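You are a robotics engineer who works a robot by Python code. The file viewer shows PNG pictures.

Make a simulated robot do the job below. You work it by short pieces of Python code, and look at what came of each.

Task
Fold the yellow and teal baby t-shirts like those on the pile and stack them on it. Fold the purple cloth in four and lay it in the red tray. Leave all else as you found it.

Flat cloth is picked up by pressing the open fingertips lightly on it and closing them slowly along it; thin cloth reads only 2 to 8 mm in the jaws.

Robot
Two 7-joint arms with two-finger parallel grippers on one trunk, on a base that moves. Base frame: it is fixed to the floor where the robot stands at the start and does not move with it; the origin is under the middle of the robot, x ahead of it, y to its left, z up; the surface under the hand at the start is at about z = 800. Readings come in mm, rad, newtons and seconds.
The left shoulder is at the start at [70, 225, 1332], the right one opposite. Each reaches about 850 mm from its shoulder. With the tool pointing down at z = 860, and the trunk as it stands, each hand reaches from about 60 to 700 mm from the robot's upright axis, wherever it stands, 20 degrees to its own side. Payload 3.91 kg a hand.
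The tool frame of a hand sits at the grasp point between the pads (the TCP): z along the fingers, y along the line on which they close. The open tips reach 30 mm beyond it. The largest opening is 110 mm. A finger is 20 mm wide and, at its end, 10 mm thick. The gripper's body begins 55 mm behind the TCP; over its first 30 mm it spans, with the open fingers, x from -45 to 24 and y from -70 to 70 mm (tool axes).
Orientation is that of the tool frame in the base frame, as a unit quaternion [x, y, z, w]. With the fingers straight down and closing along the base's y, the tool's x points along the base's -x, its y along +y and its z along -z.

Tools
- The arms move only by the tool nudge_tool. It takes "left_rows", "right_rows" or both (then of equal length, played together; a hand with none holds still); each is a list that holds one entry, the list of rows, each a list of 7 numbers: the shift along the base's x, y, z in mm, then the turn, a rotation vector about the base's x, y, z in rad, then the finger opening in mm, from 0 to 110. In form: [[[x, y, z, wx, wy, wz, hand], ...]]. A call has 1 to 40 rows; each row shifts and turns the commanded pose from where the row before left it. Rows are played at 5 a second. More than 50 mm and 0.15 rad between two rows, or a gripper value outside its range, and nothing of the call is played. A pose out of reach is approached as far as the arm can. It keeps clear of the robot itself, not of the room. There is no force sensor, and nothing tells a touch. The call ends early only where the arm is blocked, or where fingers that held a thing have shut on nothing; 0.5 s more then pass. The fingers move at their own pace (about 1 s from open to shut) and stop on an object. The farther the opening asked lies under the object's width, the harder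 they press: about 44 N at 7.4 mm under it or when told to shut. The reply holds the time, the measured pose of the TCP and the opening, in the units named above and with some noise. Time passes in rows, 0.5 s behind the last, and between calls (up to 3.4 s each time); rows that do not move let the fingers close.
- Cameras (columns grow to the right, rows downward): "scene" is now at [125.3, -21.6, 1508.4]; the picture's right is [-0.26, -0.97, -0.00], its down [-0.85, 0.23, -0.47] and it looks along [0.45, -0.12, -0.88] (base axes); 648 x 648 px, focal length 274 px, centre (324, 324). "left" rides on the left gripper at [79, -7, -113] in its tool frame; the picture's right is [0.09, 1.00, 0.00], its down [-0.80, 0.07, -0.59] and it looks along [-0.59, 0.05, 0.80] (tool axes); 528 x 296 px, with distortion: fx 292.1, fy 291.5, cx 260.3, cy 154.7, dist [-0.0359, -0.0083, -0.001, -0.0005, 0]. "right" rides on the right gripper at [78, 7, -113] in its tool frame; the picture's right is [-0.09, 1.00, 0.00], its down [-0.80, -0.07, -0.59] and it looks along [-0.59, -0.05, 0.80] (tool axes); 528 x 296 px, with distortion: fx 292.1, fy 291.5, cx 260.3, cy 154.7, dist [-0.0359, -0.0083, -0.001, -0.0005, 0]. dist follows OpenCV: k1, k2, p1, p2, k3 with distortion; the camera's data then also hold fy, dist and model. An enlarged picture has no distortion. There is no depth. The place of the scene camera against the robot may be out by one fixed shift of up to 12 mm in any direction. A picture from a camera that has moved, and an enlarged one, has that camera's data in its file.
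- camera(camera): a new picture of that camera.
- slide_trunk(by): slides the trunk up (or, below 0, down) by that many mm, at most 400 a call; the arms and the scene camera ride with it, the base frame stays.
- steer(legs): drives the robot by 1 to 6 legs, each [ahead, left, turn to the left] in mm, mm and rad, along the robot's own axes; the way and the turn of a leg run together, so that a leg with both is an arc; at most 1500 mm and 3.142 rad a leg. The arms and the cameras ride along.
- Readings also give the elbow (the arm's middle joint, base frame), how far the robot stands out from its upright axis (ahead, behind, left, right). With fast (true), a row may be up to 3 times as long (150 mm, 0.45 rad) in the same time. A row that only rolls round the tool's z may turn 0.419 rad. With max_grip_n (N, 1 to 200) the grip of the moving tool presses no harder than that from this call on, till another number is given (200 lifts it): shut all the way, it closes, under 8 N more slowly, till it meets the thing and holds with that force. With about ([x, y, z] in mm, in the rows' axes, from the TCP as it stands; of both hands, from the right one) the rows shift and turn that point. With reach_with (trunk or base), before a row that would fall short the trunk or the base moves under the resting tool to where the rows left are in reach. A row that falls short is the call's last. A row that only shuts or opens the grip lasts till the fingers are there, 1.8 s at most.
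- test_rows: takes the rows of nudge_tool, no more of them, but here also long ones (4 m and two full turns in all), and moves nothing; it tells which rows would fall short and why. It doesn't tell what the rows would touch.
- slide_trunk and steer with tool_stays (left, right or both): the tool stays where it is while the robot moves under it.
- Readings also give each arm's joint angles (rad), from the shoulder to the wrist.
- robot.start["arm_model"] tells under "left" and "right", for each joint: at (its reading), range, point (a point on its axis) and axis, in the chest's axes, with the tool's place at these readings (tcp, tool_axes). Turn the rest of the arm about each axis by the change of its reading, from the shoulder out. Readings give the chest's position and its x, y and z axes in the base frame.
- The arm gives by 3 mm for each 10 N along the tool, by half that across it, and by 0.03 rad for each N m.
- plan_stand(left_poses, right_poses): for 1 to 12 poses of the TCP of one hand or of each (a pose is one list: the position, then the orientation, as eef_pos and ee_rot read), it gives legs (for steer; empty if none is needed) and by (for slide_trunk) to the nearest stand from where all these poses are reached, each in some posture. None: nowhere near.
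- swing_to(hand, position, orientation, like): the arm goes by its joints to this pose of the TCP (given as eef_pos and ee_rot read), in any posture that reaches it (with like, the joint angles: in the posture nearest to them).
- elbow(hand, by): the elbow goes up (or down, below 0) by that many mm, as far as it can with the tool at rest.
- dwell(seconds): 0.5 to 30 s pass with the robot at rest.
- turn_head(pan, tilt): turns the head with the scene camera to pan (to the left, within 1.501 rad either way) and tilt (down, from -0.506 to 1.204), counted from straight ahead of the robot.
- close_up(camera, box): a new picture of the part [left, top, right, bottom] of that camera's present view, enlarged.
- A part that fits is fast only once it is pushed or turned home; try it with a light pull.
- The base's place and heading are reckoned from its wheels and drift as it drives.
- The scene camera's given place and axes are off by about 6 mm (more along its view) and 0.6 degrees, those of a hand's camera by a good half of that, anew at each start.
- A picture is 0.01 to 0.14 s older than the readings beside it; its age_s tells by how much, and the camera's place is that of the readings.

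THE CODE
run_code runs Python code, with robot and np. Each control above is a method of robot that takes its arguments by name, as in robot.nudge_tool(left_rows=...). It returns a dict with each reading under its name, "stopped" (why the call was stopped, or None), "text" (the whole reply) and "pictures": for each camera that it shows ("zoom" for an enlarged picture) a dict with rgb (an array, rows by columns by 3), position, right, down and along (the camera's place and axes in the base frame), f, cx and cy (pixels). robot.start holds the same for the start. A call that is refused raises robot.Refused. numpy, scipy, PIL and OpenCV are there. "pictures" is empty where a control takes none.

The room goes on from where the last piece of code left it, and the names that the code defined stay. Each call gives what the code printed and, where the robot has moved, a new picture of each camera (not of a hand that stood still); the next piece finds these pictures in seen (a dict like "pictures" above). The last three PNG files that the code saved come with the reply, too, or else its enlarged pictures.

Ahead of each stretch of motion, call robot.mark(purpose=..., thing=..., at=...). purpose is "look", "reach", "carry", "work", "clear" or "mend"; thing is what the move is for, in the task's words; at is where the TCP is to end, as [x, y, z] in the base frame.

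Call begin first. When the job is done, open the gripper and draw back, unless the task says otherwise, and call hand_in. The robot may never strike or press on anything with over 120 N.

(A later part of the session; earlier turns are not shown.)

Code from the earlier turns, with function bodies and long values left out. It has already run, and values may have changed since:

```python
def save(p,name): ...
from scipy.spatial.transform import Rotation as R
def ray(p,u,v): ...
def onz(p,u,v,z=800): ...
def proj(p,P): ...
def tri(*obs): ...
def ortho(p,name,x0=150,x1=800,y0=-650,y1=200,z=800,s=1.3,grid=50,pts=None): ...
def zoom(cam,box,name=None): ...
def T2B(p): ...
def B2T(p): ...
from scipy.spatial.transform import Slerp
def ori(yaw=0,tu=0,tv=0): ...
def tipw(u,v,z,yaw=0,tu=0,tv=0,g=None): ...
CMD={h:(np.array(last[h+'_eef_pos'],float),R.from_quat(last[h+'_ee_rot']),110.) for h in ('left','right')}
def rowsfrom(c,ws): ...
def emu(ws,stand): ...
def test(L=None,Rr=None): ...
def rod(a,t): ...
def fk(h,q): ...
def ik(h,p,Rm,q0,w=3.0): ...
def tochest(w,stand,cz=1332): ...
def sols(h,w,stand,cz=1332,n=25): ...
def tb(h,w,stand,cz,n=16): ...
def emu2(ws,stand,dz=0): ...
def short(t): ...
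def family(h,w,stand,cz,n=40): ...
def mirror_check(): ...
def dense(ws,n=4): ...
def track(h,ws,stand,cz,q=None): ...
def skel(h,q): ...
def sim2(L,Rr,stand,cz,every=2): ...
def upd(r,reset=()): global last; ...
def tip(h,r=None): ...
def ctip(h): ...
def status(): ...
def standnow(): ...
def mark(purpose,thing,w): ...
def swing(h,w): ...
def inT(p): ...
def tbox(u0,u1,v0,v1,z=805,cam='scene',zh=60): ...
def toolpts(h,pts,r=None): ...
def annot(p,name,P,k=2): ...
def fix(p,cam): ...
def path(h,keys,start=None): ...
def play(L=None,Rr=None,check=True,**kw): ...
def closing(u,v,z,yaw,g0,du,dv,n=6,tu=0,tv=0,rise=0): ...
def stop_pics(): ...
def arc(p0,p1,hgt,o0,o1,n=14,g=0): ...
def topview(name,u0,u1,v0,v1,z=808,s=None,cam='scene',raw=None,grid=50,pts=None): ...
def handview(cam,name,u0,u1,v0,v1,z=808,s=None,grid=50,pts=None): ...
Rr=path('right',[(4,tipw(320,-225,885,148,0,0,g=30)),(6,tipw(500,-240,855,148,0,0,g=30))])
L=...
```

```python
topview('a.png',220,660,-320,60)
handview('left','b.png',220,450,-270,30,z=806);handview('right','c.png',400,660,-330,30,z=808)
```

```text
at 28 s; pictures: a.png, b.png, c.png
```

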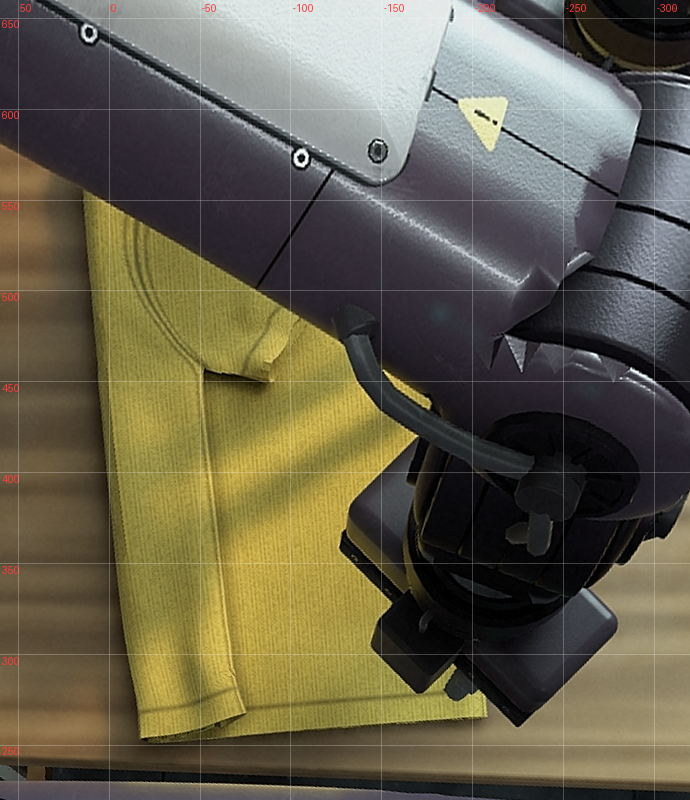

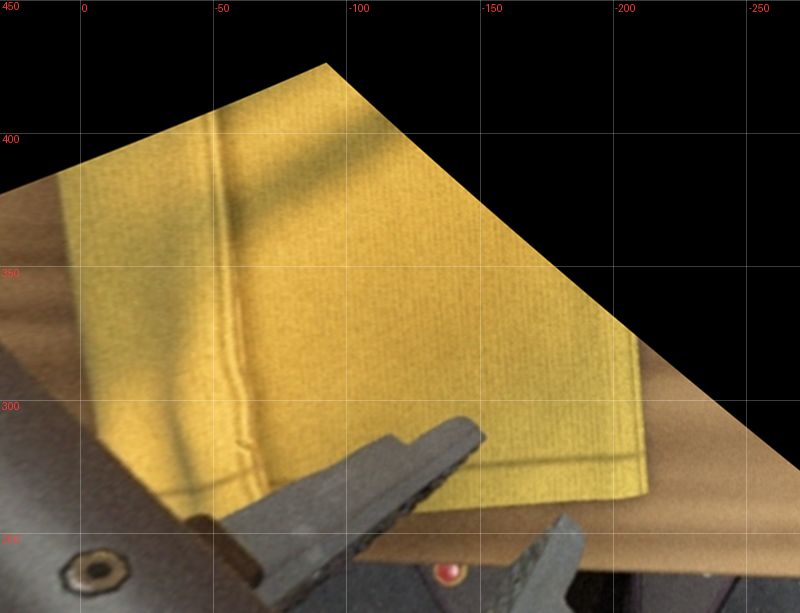

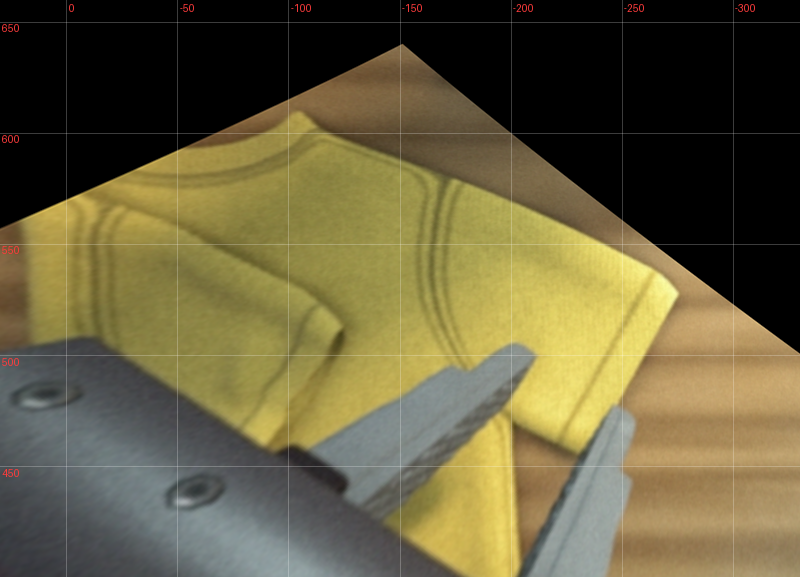

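```python
mark('reach','yellow baby t-shirt',tipw(501,-237,801,150))
L=path('left',[(6,tipw(286,-192.5,815,183.5,g=28)),(3,tipw(286,-192.5,801,183.5,g=28))])+closing(286,-192.5,801,183.5,28,-1,12)
Rr=path('right',[(6,tipw(501,-237,815,150,g=30)),(3,tipw(501,-237,801,150,g=30))])+closing(501,-237,801,150,30,6.5,11.3)
play(L,Rr);status()
```

```text
left tip [ 285.4 -184.   802.4] cmd [ 285.  -180.5  801. ] gap 3.0 q [1.39, -0.18, -1.93, 1.62, -1.24, -0.2, 0.3] rot err 0.008
right tip [ 507.3 -226.5  802.7] cmd [ 507.5 -225.7  801. ] gap 4.4 q [1.54, 0.49, -2.03, 1.46, -1.1, 0.01, -0.06] rot err 0.010
base [-12.6, -64.2, -0.15] chest [-4.9, -70.8, 1247.4] t 31.6
at 32 s; pictures: scene, right, left
```

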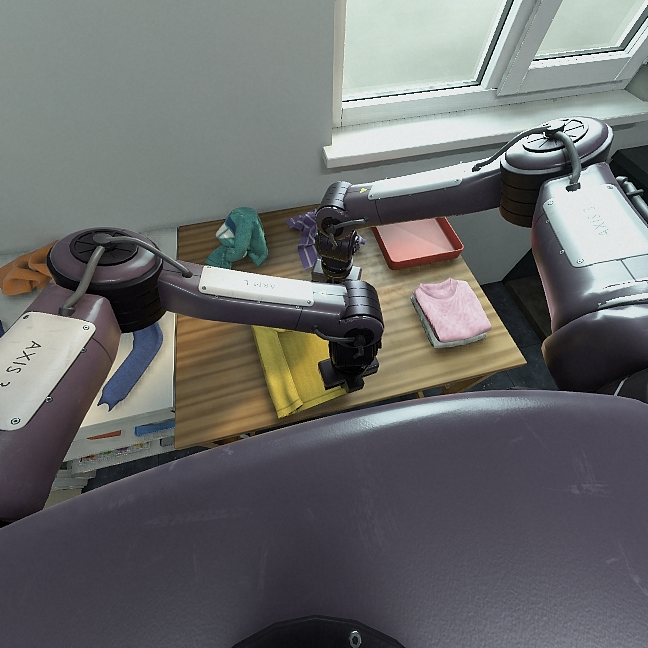

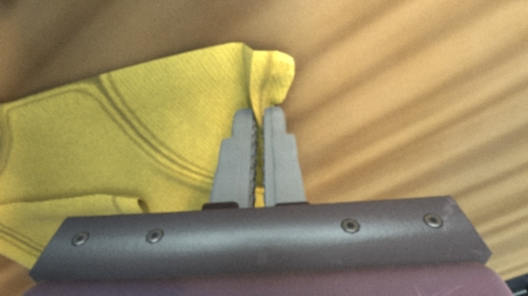

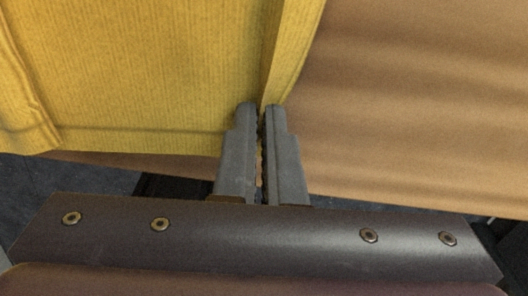

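```python
Rr=arc((507.5,-226,803),(497,-58,819),68,(150,0,0),(214,8,-12),n=15)
L=arc((285,-182,803),(281.5,-120,815),22,(183.5,0,0),(183.5,0,-24),n=15)
mark('work','yellow baby t-shirt',Rr[-1])
play(L,Rr);status()
topview('a.png',220,660,-260,60)
```

```text
left tip [ 281.2 -121.4  813.7] cmd [ 281.5 -120.   815. ] gap 3.0 q [1.35, 0.43, -2.0, 2.09, -0.75, -0.41, -0.07] rot err 0.004
right tip [497.  -57.8 818.2] cmd [497. -58. 819.] gap 4.1 q [1.62, -0.17, -2.17, 1.24, -1.19, 0.06, -0.73] rot err 0.005
base [-12.6, -64.2, -0.15] chest [-3.1, -68.4, 1246.7] t 35.8
at 36 s; pictures: scene, right, left, a.png
```

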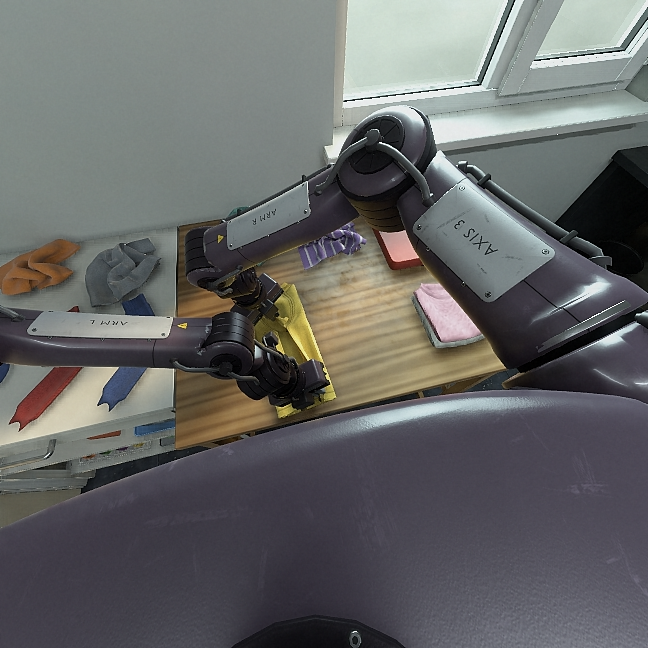

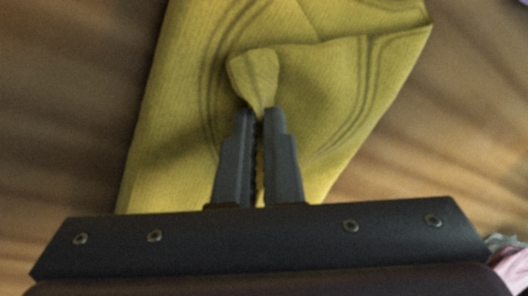

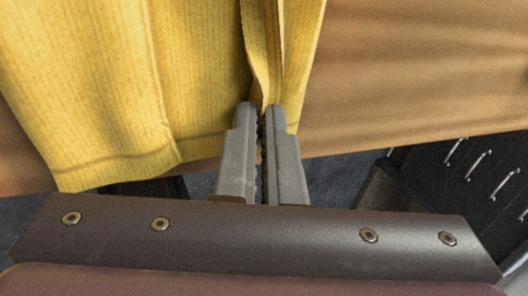

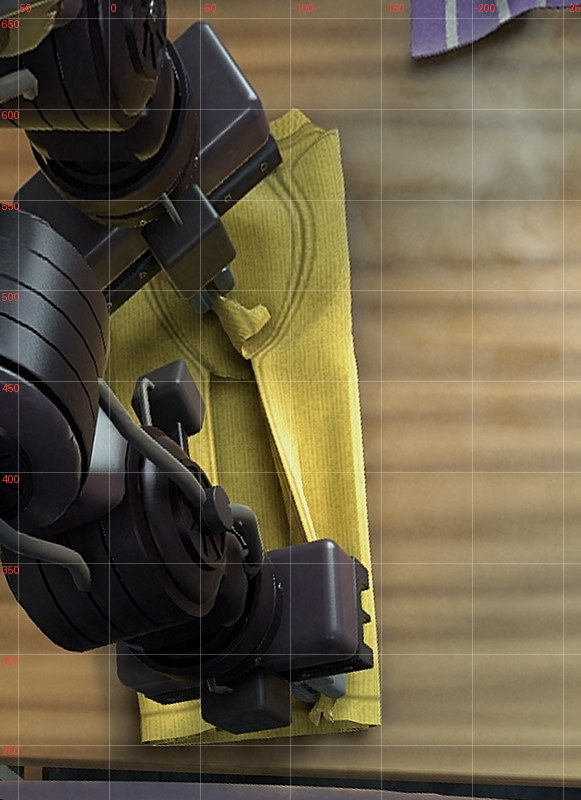

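```python
mark('clear','yellow baby t-shirt',tipw(280,-30,875,230,0,-15))
Rr=path('right',[(4,tipw(490,-47,820,214,8,-10,g=28)),(3,tipw(476,-26,826,214,8,-6,g=30)),(3,tipw(478,-30,880,205,4,0,g=32)),(6,tipw(440,-170,890,165,0,10,g=34))])
L=path('left',[(4,tipw(281,-110,817,183.5,0,-12,g=26)),(4,tipw(279,-78,817,183.5,0,-2,g=26)),(3,tipw(278,-55,860,195,0,-5,g=30)),(5,tipw(278,-25,875,230,0,-15,g=34))])
play(L,Rr);status()
topview('a.png',220,660,-260,60)
```

```text
left tip [278.5 -26.3 874.8] cmd [278. -25. 875.] gap 34.0 q [1.45, 0.69, -1.84, 2.34, -1.1, -0.31, 0.86] rot err 0.007
right tip [ 439.8 -170.6  889.4] cmd [ 440. -170.  890.] gap 34.0 q [1.67, 0.67, -1.92, 1.89, -1.11, 0.04, -0.1] rot err 0.008
base [-12.6, -64.2, -0.15] chest [-3.6, -69.2, 1247.7] t 40.2
at 40 s; pictures: scene, right, left, a.png
```

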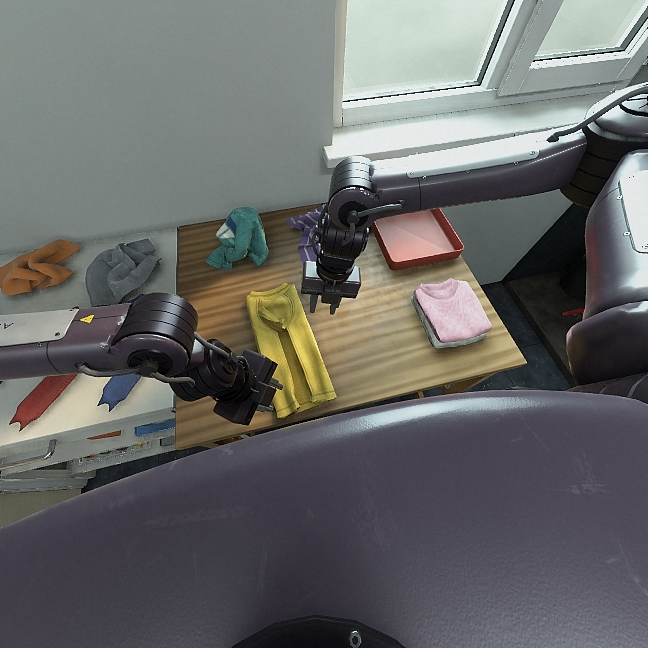

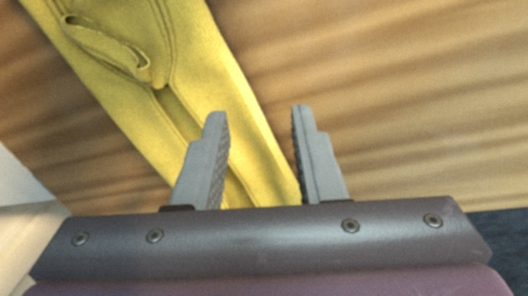

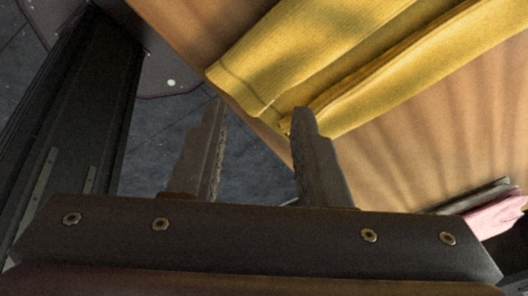

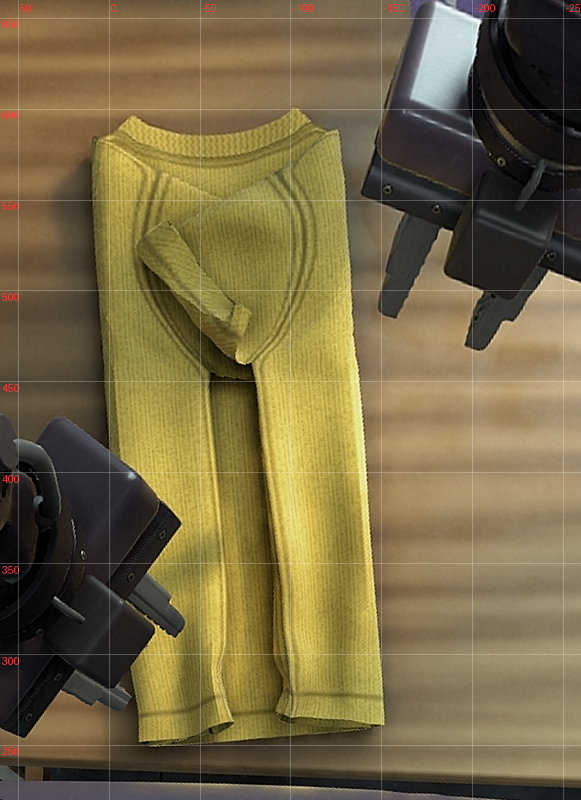

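```python
zs=fix(zoom('scene',[245,280,315,350],'a.png'),'scene');zr=fix(zoom('right',[30,0,250,124],'b.png'),'right');zl=fix(zoom('left',[190,0,450,146],'c.png'),'left')
```

```text
at 40 s; pictures: a.png, b.png, c.png
```

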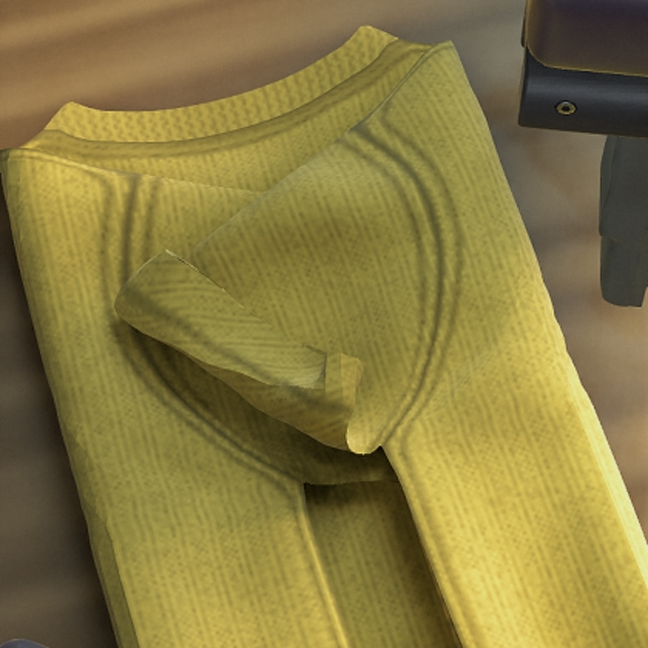

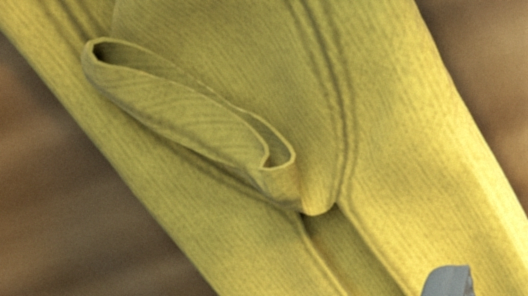

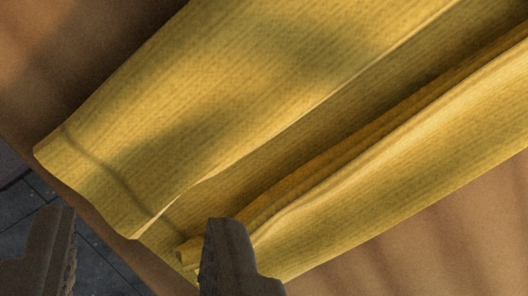

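```python
print('armpit',tri((zs,385,445),(zr,336,204)))
print('curl top far',tri((zs,168,252),(zr,97,40)))
print('curl top near',tri((zs,360,362),(zr,293,157)))
print('left armpit',tri((zs,303,485),(zr,300,213)))
```

```text
armpit (array([454.4, -79.6, 819.2]), [0.4, 0.4])
curl top far (array([527.9, -34. , 821.5]), [0.6, 0.6])
curl top near (array([476.2, -78.8, 826.6]), [1.1, 1.1])
left armpit (array([452.8, -56.2, 810. ]), [1.0, 1.0])
at 40 s; pictures: none, as the robot has not moved
```

```python
yl,yr=274.4,94.4
L=path('left',[(6,tipw(276,-38.5,828,yl,0,-15,g=34)),(3,tipw(276,-38.5,803.5,yl,0,-15,g=34))])
Rr=path('right',[(4,tipw(320,-150,870,125,0,15,g=34)),(4,tipw(283,-126,828,yr,0,15,g=34)),(3,tipw(283,-126,803.5,yr,0,15,g=34))])
L=[L[0]]*0+path('left',[(8,tipw(276,-38.5,828,yl,0,-15,g=34)),(3,tipw(276,-38.5,803.5,yl,0,-15,g=34))])
L2_=arc((290,-37.5,806),(546,-18,832),95,(yl,0,-15),(yl,-10,-15),n=18)
R2_=arc((297,-125,806),(552,-105.5,832),95,(yr,0,15),(yr,-10,15),n=18)
print(test(L+L2_,Rr+R2_))
mark('reach','yellow baby t-shirt',L[-1])
play(L,Rr);status()
```

```text
every row is in reach
Traceback (most recent call last):
  File "code30", line 10, in <module>
    play(L,Rr);status()
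    ~~~~^^^^^^
  File "code16", line 32, in play
    r=robot.nudge_tool(**a,**kw);CMD.update(new);upd(r)
Refused: row 1 steps farther than a row can; nothing moved
at 40 s; pictures: scene
```

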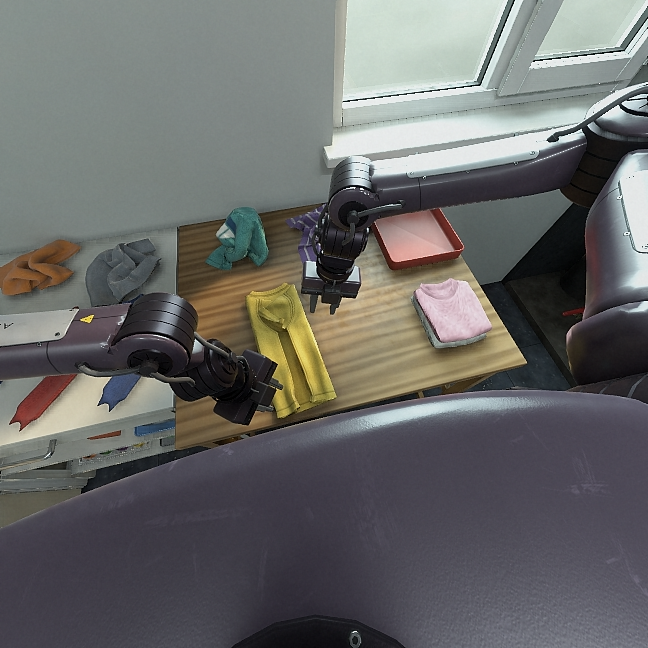

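```python
def subdivide(L,Rr,fast=False):
    k=3 if fast else 1
    hs=[(h,w) for h,w in (('left',L),('right',Rr)) if w];n=len(hs[0][1]);out={h:[] for h,_ in hs};prev={h:CMD[h] for h,_ in hs}
    for i in range(n):
        m=1
        for h,w in hs:
            m=max(m,int(np.ceil(np.linalg.norm(w[i][0]-prev[h][0])/(49*k))),int(np.ceil((w[i][1]*prev[h][1].inv()).magnitude()/(0.147*k))))
        for h,w in hs:
            a,b=prev[h],w[i];b=(b[0],b[1],a[2] if b[2] is None else b[2]);s=Slerp([0,1],R.concatenate([a[1],b[1]]))
            for j in range(1,m+1): out[h].append((a[0]+(b[0]-a[0])*j/m,s(j/m),a[2]+(b[2]-a[2])*j/m))
            prev[h]=b
    return out.get('left'),out.get('right')
def play(L=None,Rr=None,check=True,**kw):
    n=max(len(L or []),len(Rr or []))
    if L and len(L)<n: L=L+[L[-1]]*(n-len(L))
    if Rr and len(Rr)<n: Rr=Rr+[Rr[-1]]*(n-len(Rr))
    L,Rr=subdivide(L,Rr,kw.get('fast',False));n=max(len(L or []),len(Rr or []))
    for i in range(0,n,40):
        a={};new={}
        for h,ws in (('left',L),('right',Rr)):
            if ws: rows,new[h]=rowsfrom(CMD[h],ws[i:i+40]);a[h+'_rows']=[rows]
        if check:
            t=robot.test_rows(**a)['text']
            if 'every row is in reach' not in t: print('NOT PLAYED:',t);raise RuntimeError('reach')
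        r=robot.nudge_tool(**a,**kw);CMD.update(new);upd(r)
        if r['stopped']: print(r['text']);break
    return r
Rr=path('right',[(5,tipw(320,-150,870,125,0,15,g=34)),(4,tipw(283,-126,828,yr,0,15,g=34)),(3,tipw(283,-126,803.5,yr,0,15,g=34))])
L=path('left',[(9,tipw(276,-38.5,828,yl,0,-15,g=34)),(3,tipw(276,-38.5,803.5,yl,0,-15,g=34))])
mark('reach','yellow baby t-shirt',L[-1])
play(L,Rr);status()
```

```text
left tip [276.6 -40.6 806.3] cmd [276.  -38.5 803.5] gap 34.0 q [1.23, 0.63, -1.87, 2.17, -1.0, -0.48, 1.44] rot err 0.007
right tip [ 282.1 -126.1  806.7] cmd [ 283.  -126.   803.5] gap 34.0 q [1.3, 0.71, -1.94, 2.19, -0.95, -0.42, 1.23] rot err 0.008
base [-12.6, -64.2, -0.15] chest [-5.9, -69.1, 1248.3] t 42.9
at 43 s; pictures: scene, right, left
```

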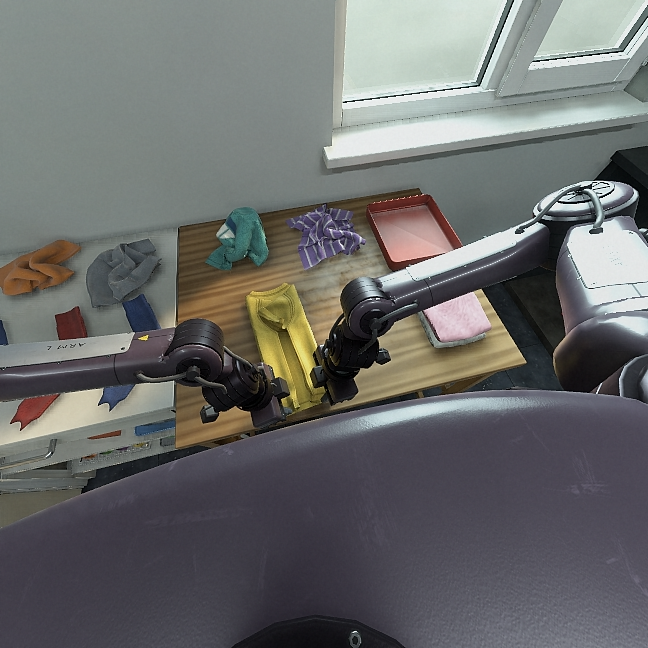

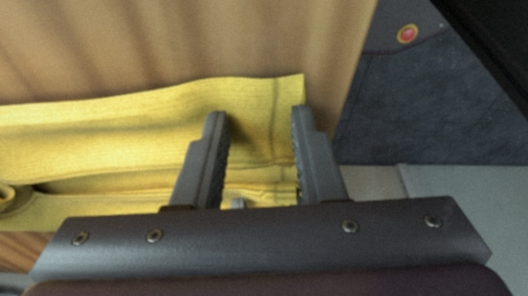

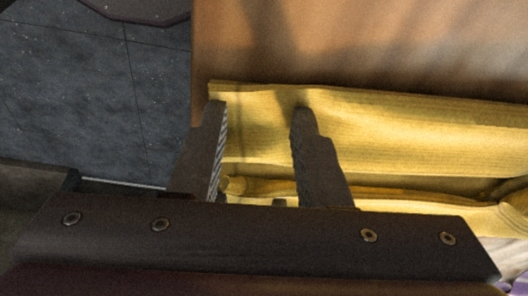

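```python
play(closing(276,-38.5,803.5,yl,34,14,1,n=7,tv=-15),closing(283,-126,803.5,yr,34,14,1,n=7,tv=15));status()
```

```text
left tip [288.9 -40.5 806.3] cmd [290.  -37.5 803.5] gap 4.4 q [1.24, 0.64, -1.85, 2.14, -1.0, -0.44, 1.42] rot err 0.004
right tip [ 294.5 -124.8  806.6] cmd [ 297.  -125.   803.5] gap 4.8 q [1.31, 0.71, -1.92, 2.16, -0.95, -0.39, 1.22] rot err 0.006
base [-12.7, -64.2, -0.15] chest [-6.5, -68.9, 1247.8] t 44.8
at 45 s; pictures: scene, right, left
```

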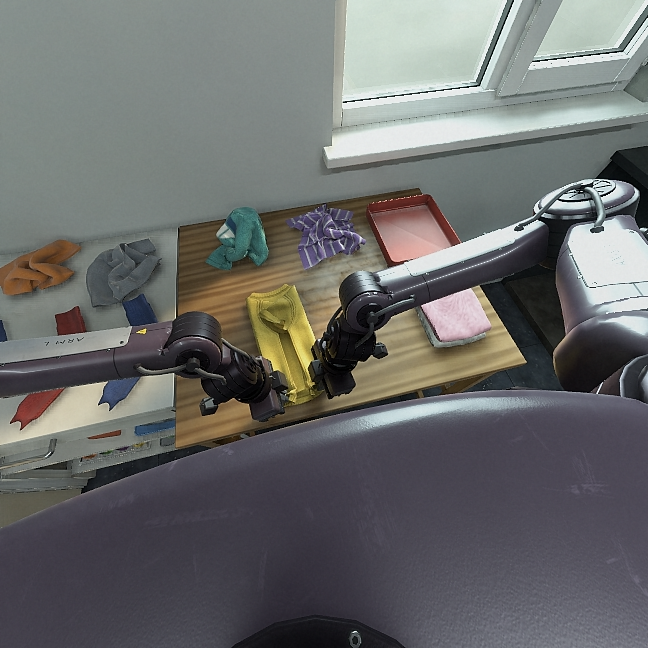

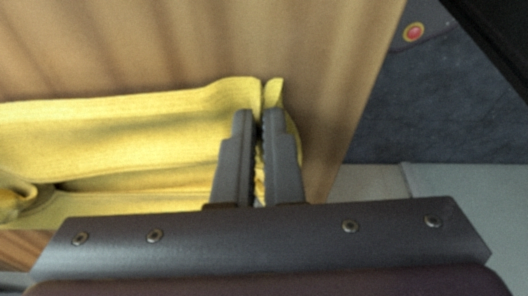

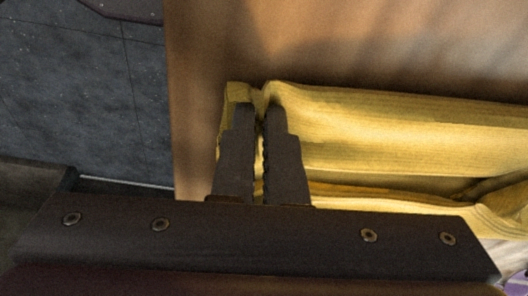

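```python
L=arc((290,-38.5,806),(545,-18,834),92,(yl,0,-15),(yl,-14,-15),n=18)
Rr=arc((296,-125,806),(551,-105,834),92,(yr,0,15),(yr,-14,15),n=18)
mark('work','yellow baby t-shirt',L[-1])
play(L,Rr);status()
topview('a.png',350,660,-220,90,z=820)
```

```text
left tip [546.6 -19.7 833.1] cmd [545. -18. 834.] gap 4.1 q [1.46, 0.19, -1.9, 0.91, -1.21, 0.48, 0.84] rot err 0.007
right tip [ 551.5 -105.9  833.2] cmd [ 551. -105.  834.] gap 3.0 q [1.46, 0.09, -1.94, 0.79, -1.22, 0.54, 0.66] rot err 0.006
base [-12.6, -64.2, -0.15] chest [-1.6, -69.2, 1250.0] t 49.5
at 51 s; pictures: scene, right, left, a.png
```

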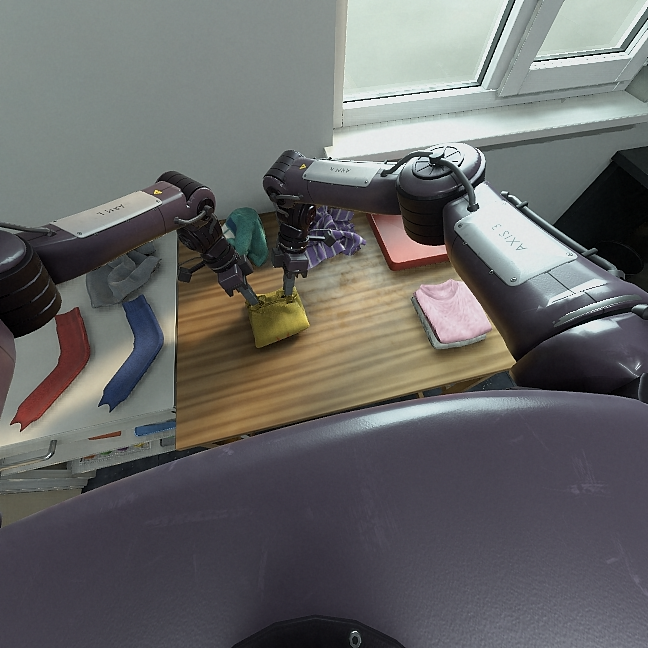

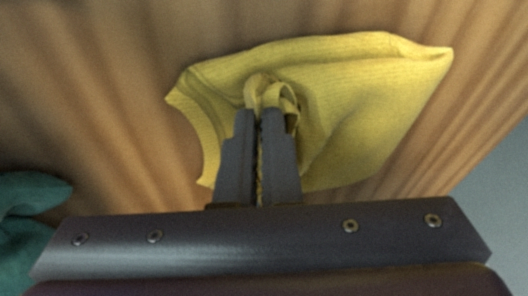

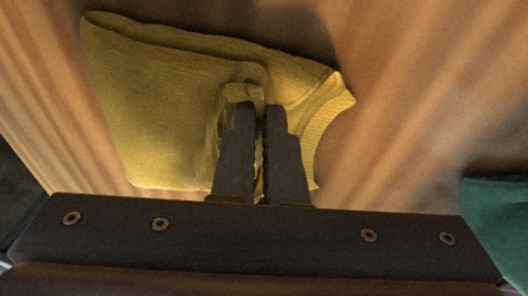

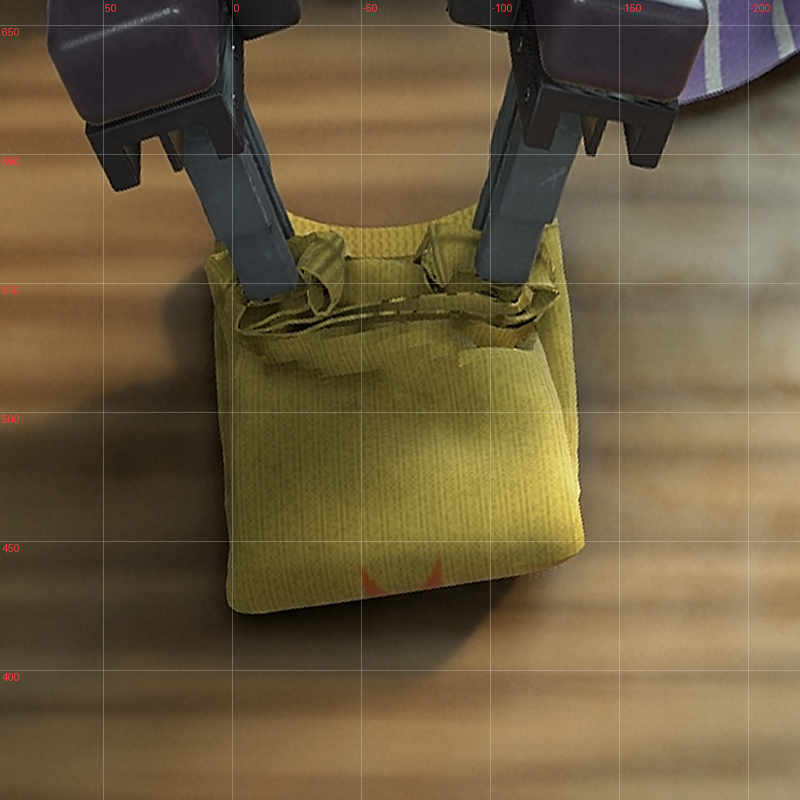

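```python
mark('clear','yellow baby t-shirt',tipw(590,10,885,yl,0,-15))
L=path('left',[(3,tipw(539,-17,828,yl,-14,-15,g=0)),(4,tipw(549,-16,828,yl,-10,-15,g=28)),(6,tipw(597,-12,827,yl,0,-15,g=28)),(4,tipw(585,20,890,yl,0,-15,g=34))])
Rr=path('right',[(3,tipw(537,-107,828,yr,-14,15,g=0)),(4,tipw(548,-106,828,yr,-10,15,g=28)),(6,tipw(598,-102,827,yr,0,15,g=28)),(4,tipw(575,-130,890,yr,5,15,g=40))])
play(L,Rr);status()
topview('a.png',350,660,-220,90,z=815,raw='b.png')
```

```text
left tip [585.7  19.  889.1] cmd [585.  20. 890.] gap 32.6 q [1.59, 0.44, -1.85, 1.24, -1.12, 0.28, 0.92] rot err 0.006
right tip [ 574.5 -130.3  888.7] cmd [ 575. -130.  890.] gap 40.0 q [1.58, 0.44, -1.82, 1.36, -1.07, 0.14, 0.87] rot err 0.009
base [-12.6, -64.2, -0.15] chest [-1.9, -69.3, 1245.4] t 55.8
at 56 s; pictures: scene, right, left, b.png, a.png
```

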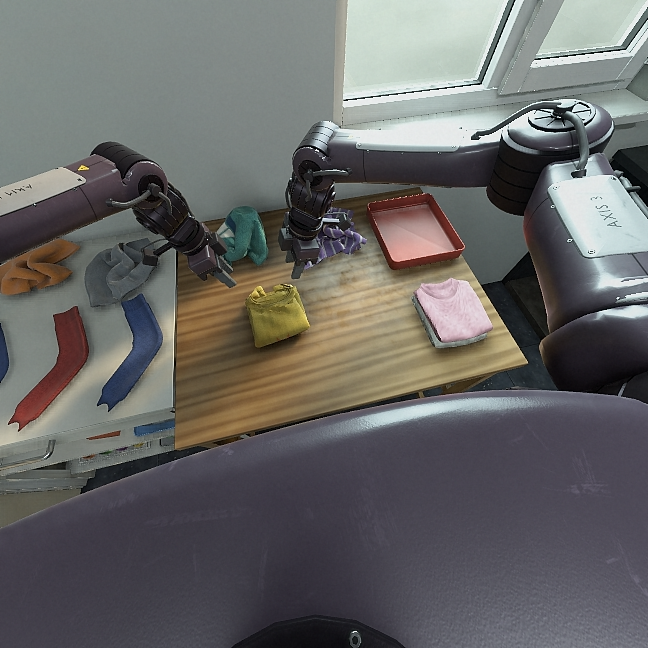

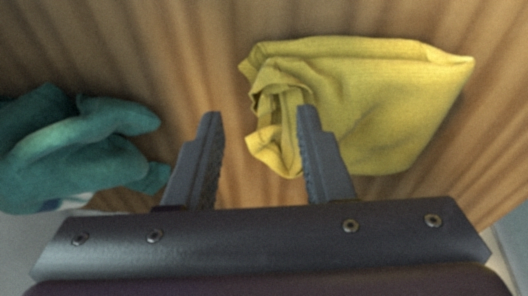

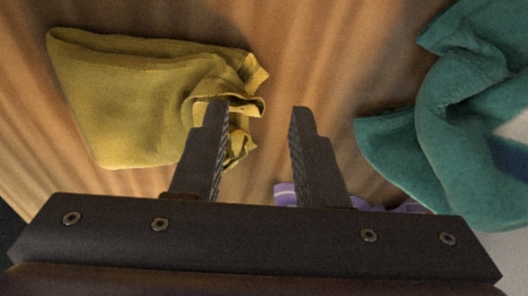

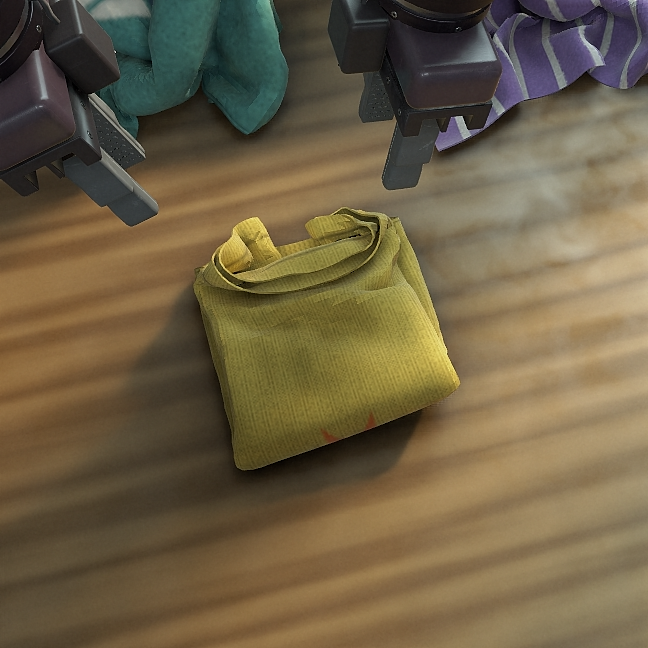

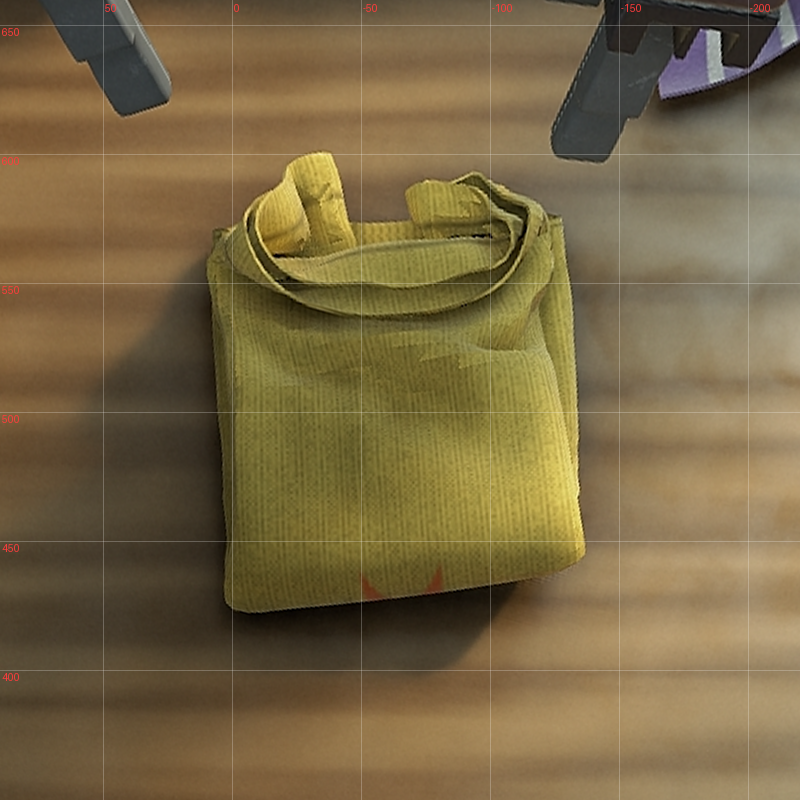

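```python
zs=fix(zoom('scene',[240,275,320,355],'a.png'),'scene');zr=fix(zoom('right',[220,20,500,190],'b.png'),'right');zl=fix(zoom('left',[30,15,310,185],'c.png'),'left')
```

```text
at 56 s; pictures: a.png, b.png, c.png
```

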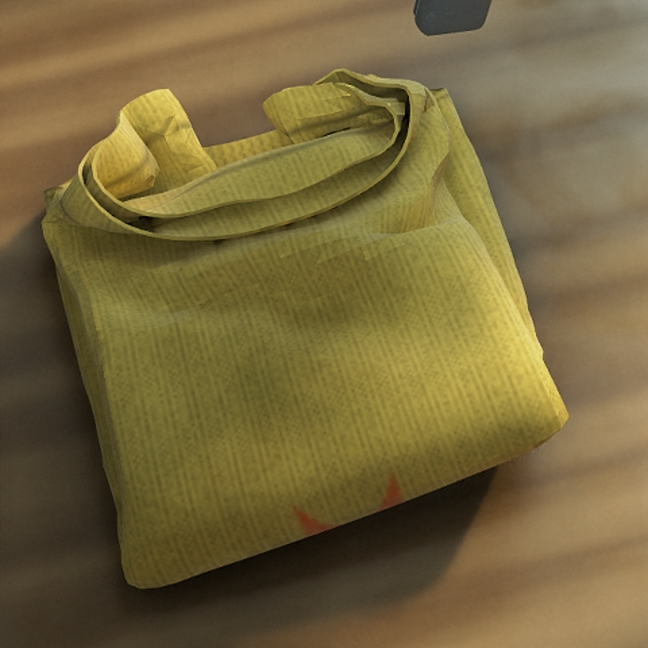

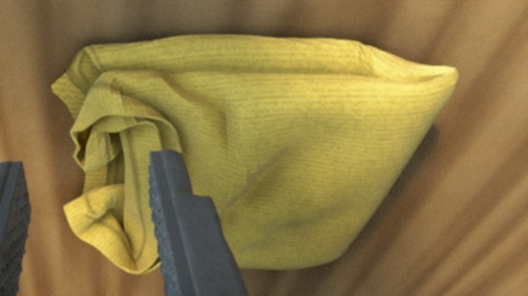

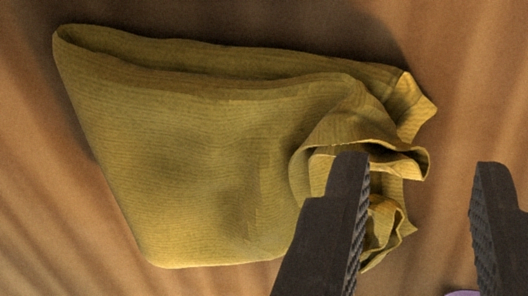

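```python
print('fold L',tri((zs,135,583),(zl,56,32),(zr,338,258)))
print('fold R',tri((zs,567,418),(zr,457,70),(zl,150,260)))
print('hem corner L',tri((zs,165,90),(zl,430,150)),tri((zs,165,90),(zr,64,208)))
print('hem R',tri((zs,340,70),(zr,72,132)))
print('shoulder R',tri((zs,445,90),(zr,85,47)))
print('wrinkle',tri((zs,457,222),(zr,225,100)))
```

```text
fold L (array([428.3,   2.6, 813.8]), [2.7, 2.1, 2.9])
fold R (array([ 437.9, -135.2,  829.7]), [0.6, 0.4, 0.6])
hem corner L (array([598.5, -35.1, 811.4]), [3.8, 3.8]) (array([596. , -37.3, 820.7]), [0.4, 0.4])
hem R (array([588. , -94.3, 822.1]), [0.9, 0.9])
shoulder R (array([ 582.7, -127.5,  804.8]), [0.2, 0.2])
wrinkle (array([ 519.7, -117.2,  823.8]), [2.3, 2.3])
at 56 s; pictures: none, as the robot has not moved
```

```python
L=path('left',[(4,tipw(520,-45,860,yl,0,-10,g=8)),(3,tipw(520,-60,829,yl,0,-8,g=8)),(7,tipw(603,-54,823,yl,0,-8,g=8)),(2,tipw(605,-40,860,yl,0,-8,g=8)),(5,tipw(540,110,905,250,5,-5,g=30))])
Rr=path('right',[(6,tipw(450,-230,890,yr,15,10,g=45)),(8,tipw(385,-200,880,97,30,5,g=50)),(7,tipw(385,-85,860,97,38,0,g=56))])
mark('work','yellow baby t-shirt',tipw(603,-54,823,yl,0,-8))
play(L,Rr);status()
topview('a.png',350,660,-220,90,z=820,raw='b.png')
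```

```text
left tip [540.1 109.  904.1] cmd [540. 110. 905.] gap 30.3 q [1.76, 0.68, -2.0, 1.62, -1.12, 0.1, 0.6] rot err 0.007
right tip [385.2 -85.7 858.7] cmd [385. -85. 860.] gap 55.9 q [1.58, -0.03, -2.13, 2.07, -1.47, -0.82, 2.12] rot err 0.008
base [-12.7, -64.2, -0.15] chest [-3.1, -67.9, 1247.4] t 60.5
at 60 s; pictures: scene, right, left, b.png, a.png
```

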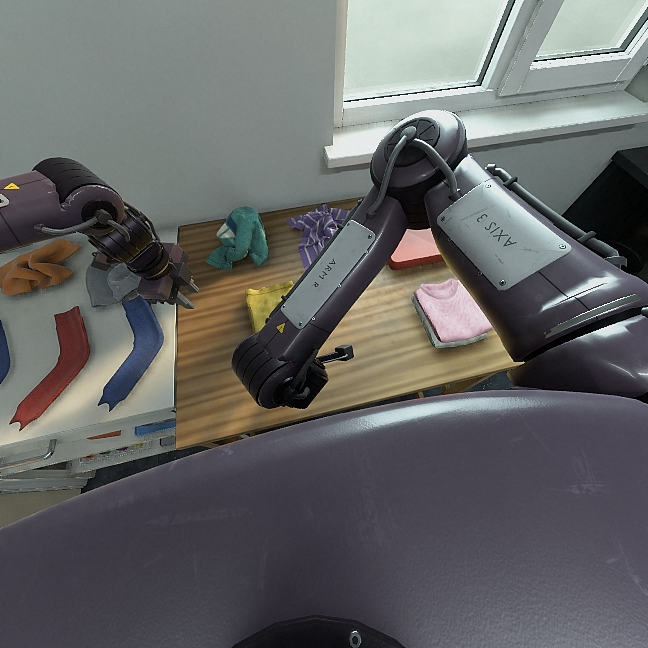

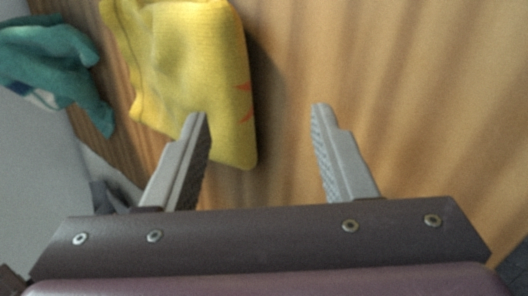

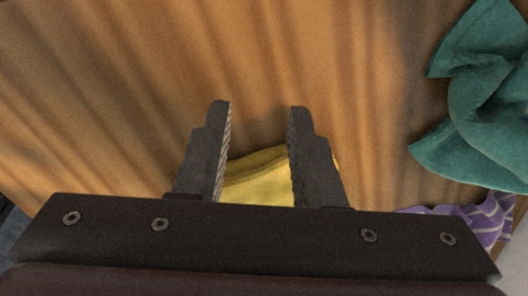

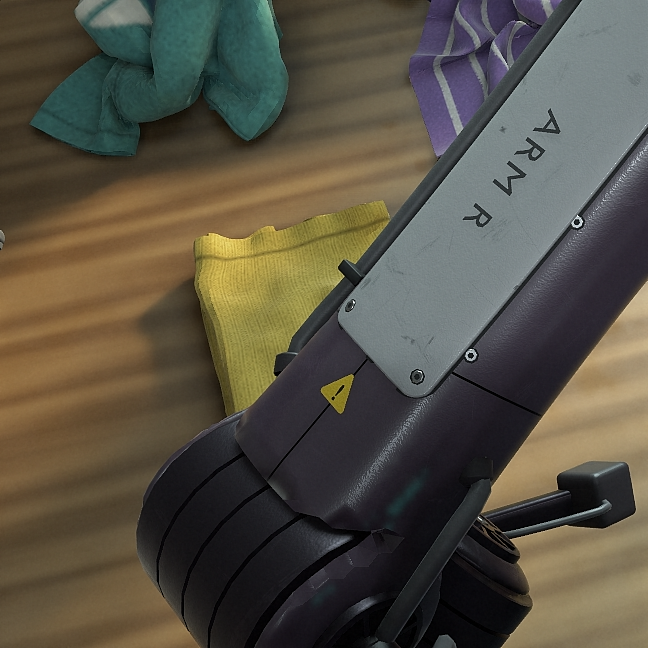

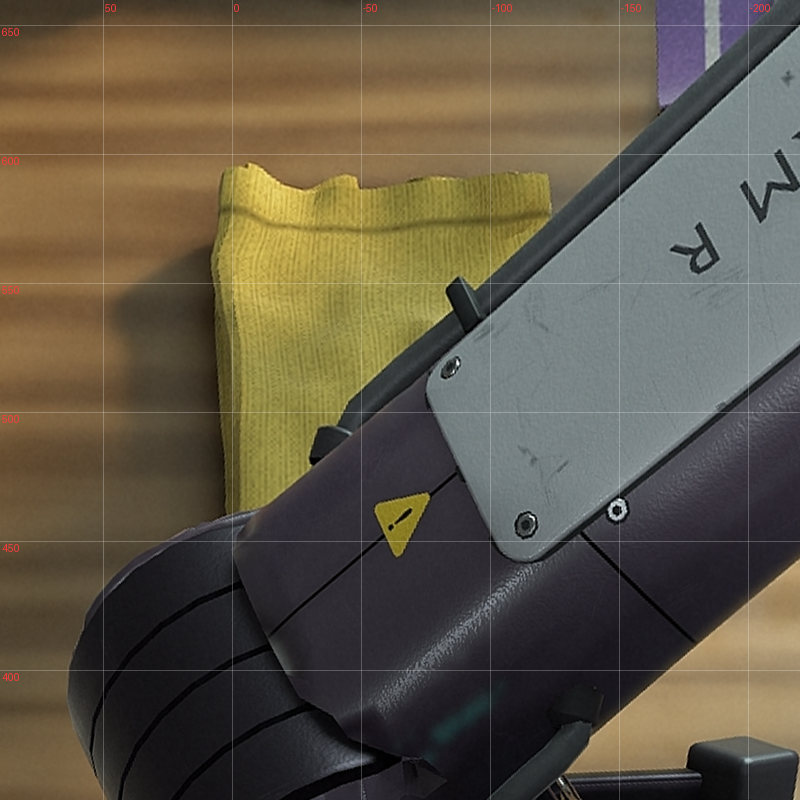

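```python
handview('right','a.png',350,660,-220,90,z=815)
th=38;s_,c_=np.sin(np.radians(th)),np.cos(np.radians(th))
yw=94.5
Rr=path('right',[(4,tipw(425,-68,826,yw,th,0,g=46)),(4,tipw(455,-66,819,yw,th,0,g=46))])
mark('reach','yellow baby t-shirt',Rr[-1])
play(None,Rr);status()
zoom('right',[150,20,370,160],'b.png')
```

```text
left tip [539.5 109.4 904. ] cmd [540. 110. 905.] gap 30.3 q [1.76, 0.68, -2.0, 1.61, -1.12, 0.11, 0.6] rot err 0.005
right tip [451.2 -65.9 820.6] cmd [455. -66. 819.] gap 45.9 q [1.62, -0.04, -2.25, 1.82, -1.09, -0.74, 1.8] rot err 0.016
base [-12.8, -64.2, -0.15] chest [-5.1, -67.9, 1247.0] t 62.6
at 63 s; pictures: scene, right, a.png, b.png
```

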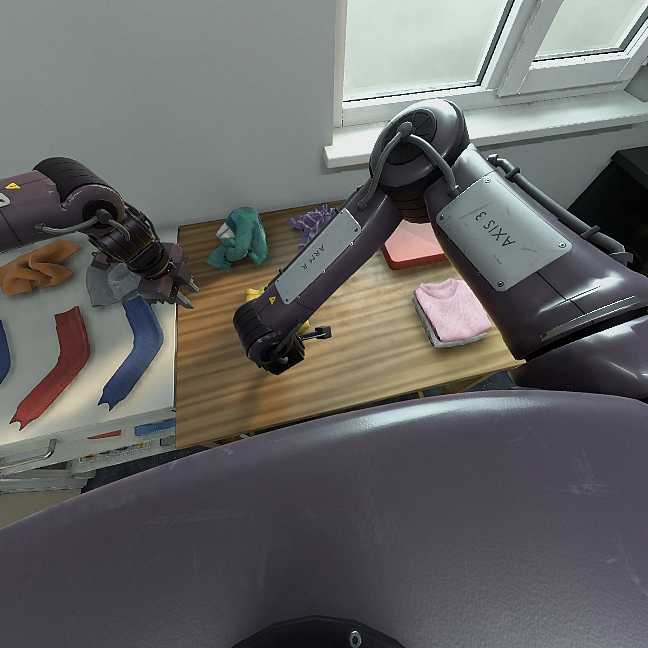

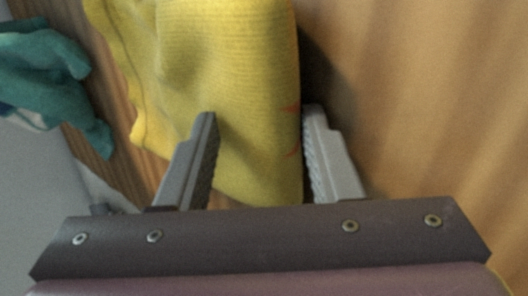

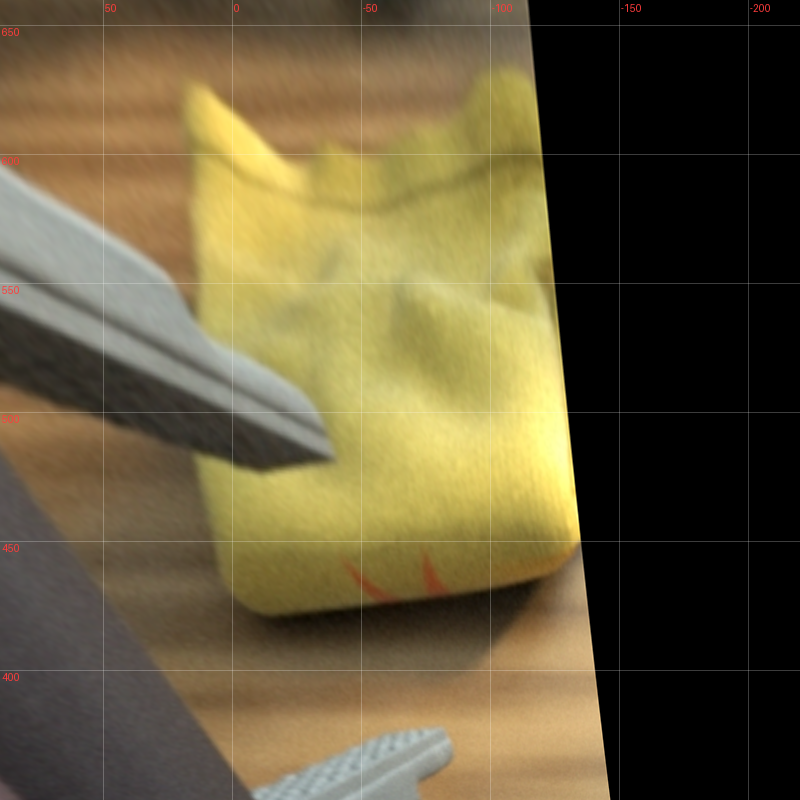

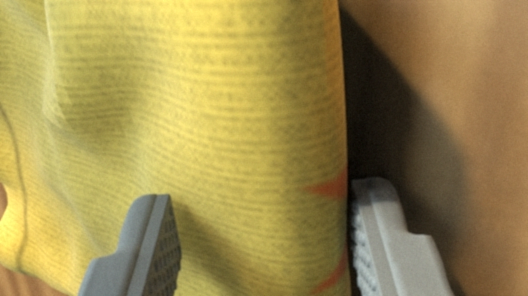

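```python
gs=[46,40,34,28,22,16,10,0,0,0]
Rr=[tipw(458,-66,807.3+max(g,8)/2*s_,yw,th,0,g=g) for g in gs]
play(None,Rr);status()
zoom('right',[150,20,370,160],'b.png')
```

```text
left tip [539.9 109.5 904. ] cmd [540. 110. 905.] gap 30.3 q [1.76, 0.68, -2.0, 1.62, -1.12, 0.1, 0.6] rot err 0.005
right tip [458.5 -65.  811.4] cmd [458.  -66.  809.8] gap 5.5 q [1.61, -0.06, -2.28, 1.79, -1.05, -0.76, 1.79] rot err 0.004
base [-12.6, -64.2, -0.15] chest [-3.1, -67.7, 1246.5] t 64.9
at 65 s; pictures: scene, right, b.png
```

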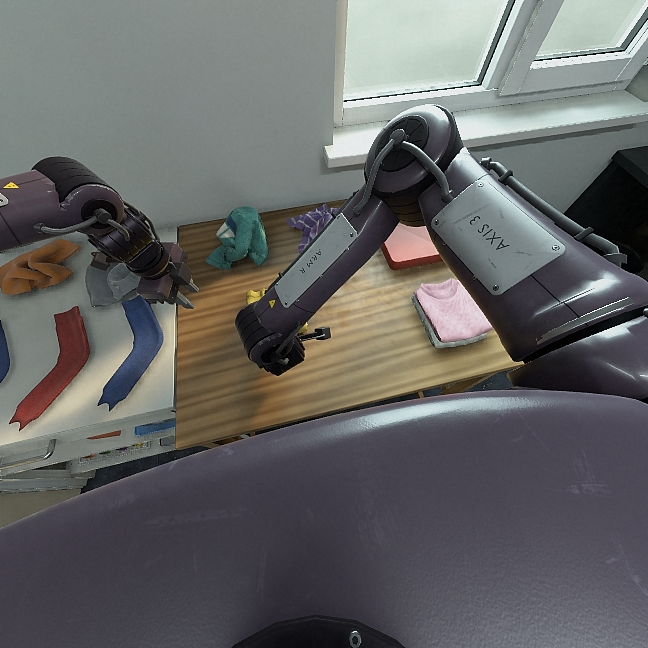

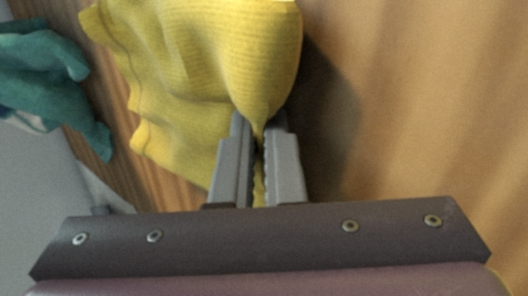

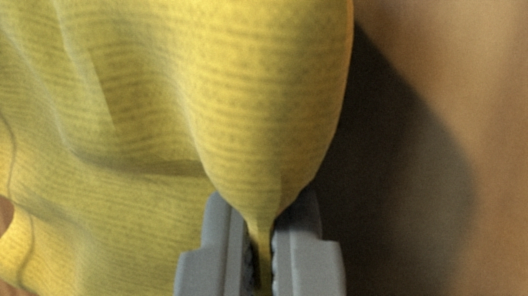

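```python
Rr=path('right',[(5,tipw(480,-66,880,yw,32,0,g=0)),(7,tipw(525,-75,985,yw,12,0,g=0)),(3,tipw(520,-110,1030,110,8,0,g=0)),(19,tipw(480,-492,1035,271,8,0,g=0))])
lay=path('right',[(4,tipw(478,-492,1000,271,10,0,g=0)),(12,tipw(328,-492,865,271,38,0,g=0))],start=Rr[-1])
print(test(None,Rr[::2]+lay))
```

```text
every row is in reach
at 65 s; pictures: scene
```

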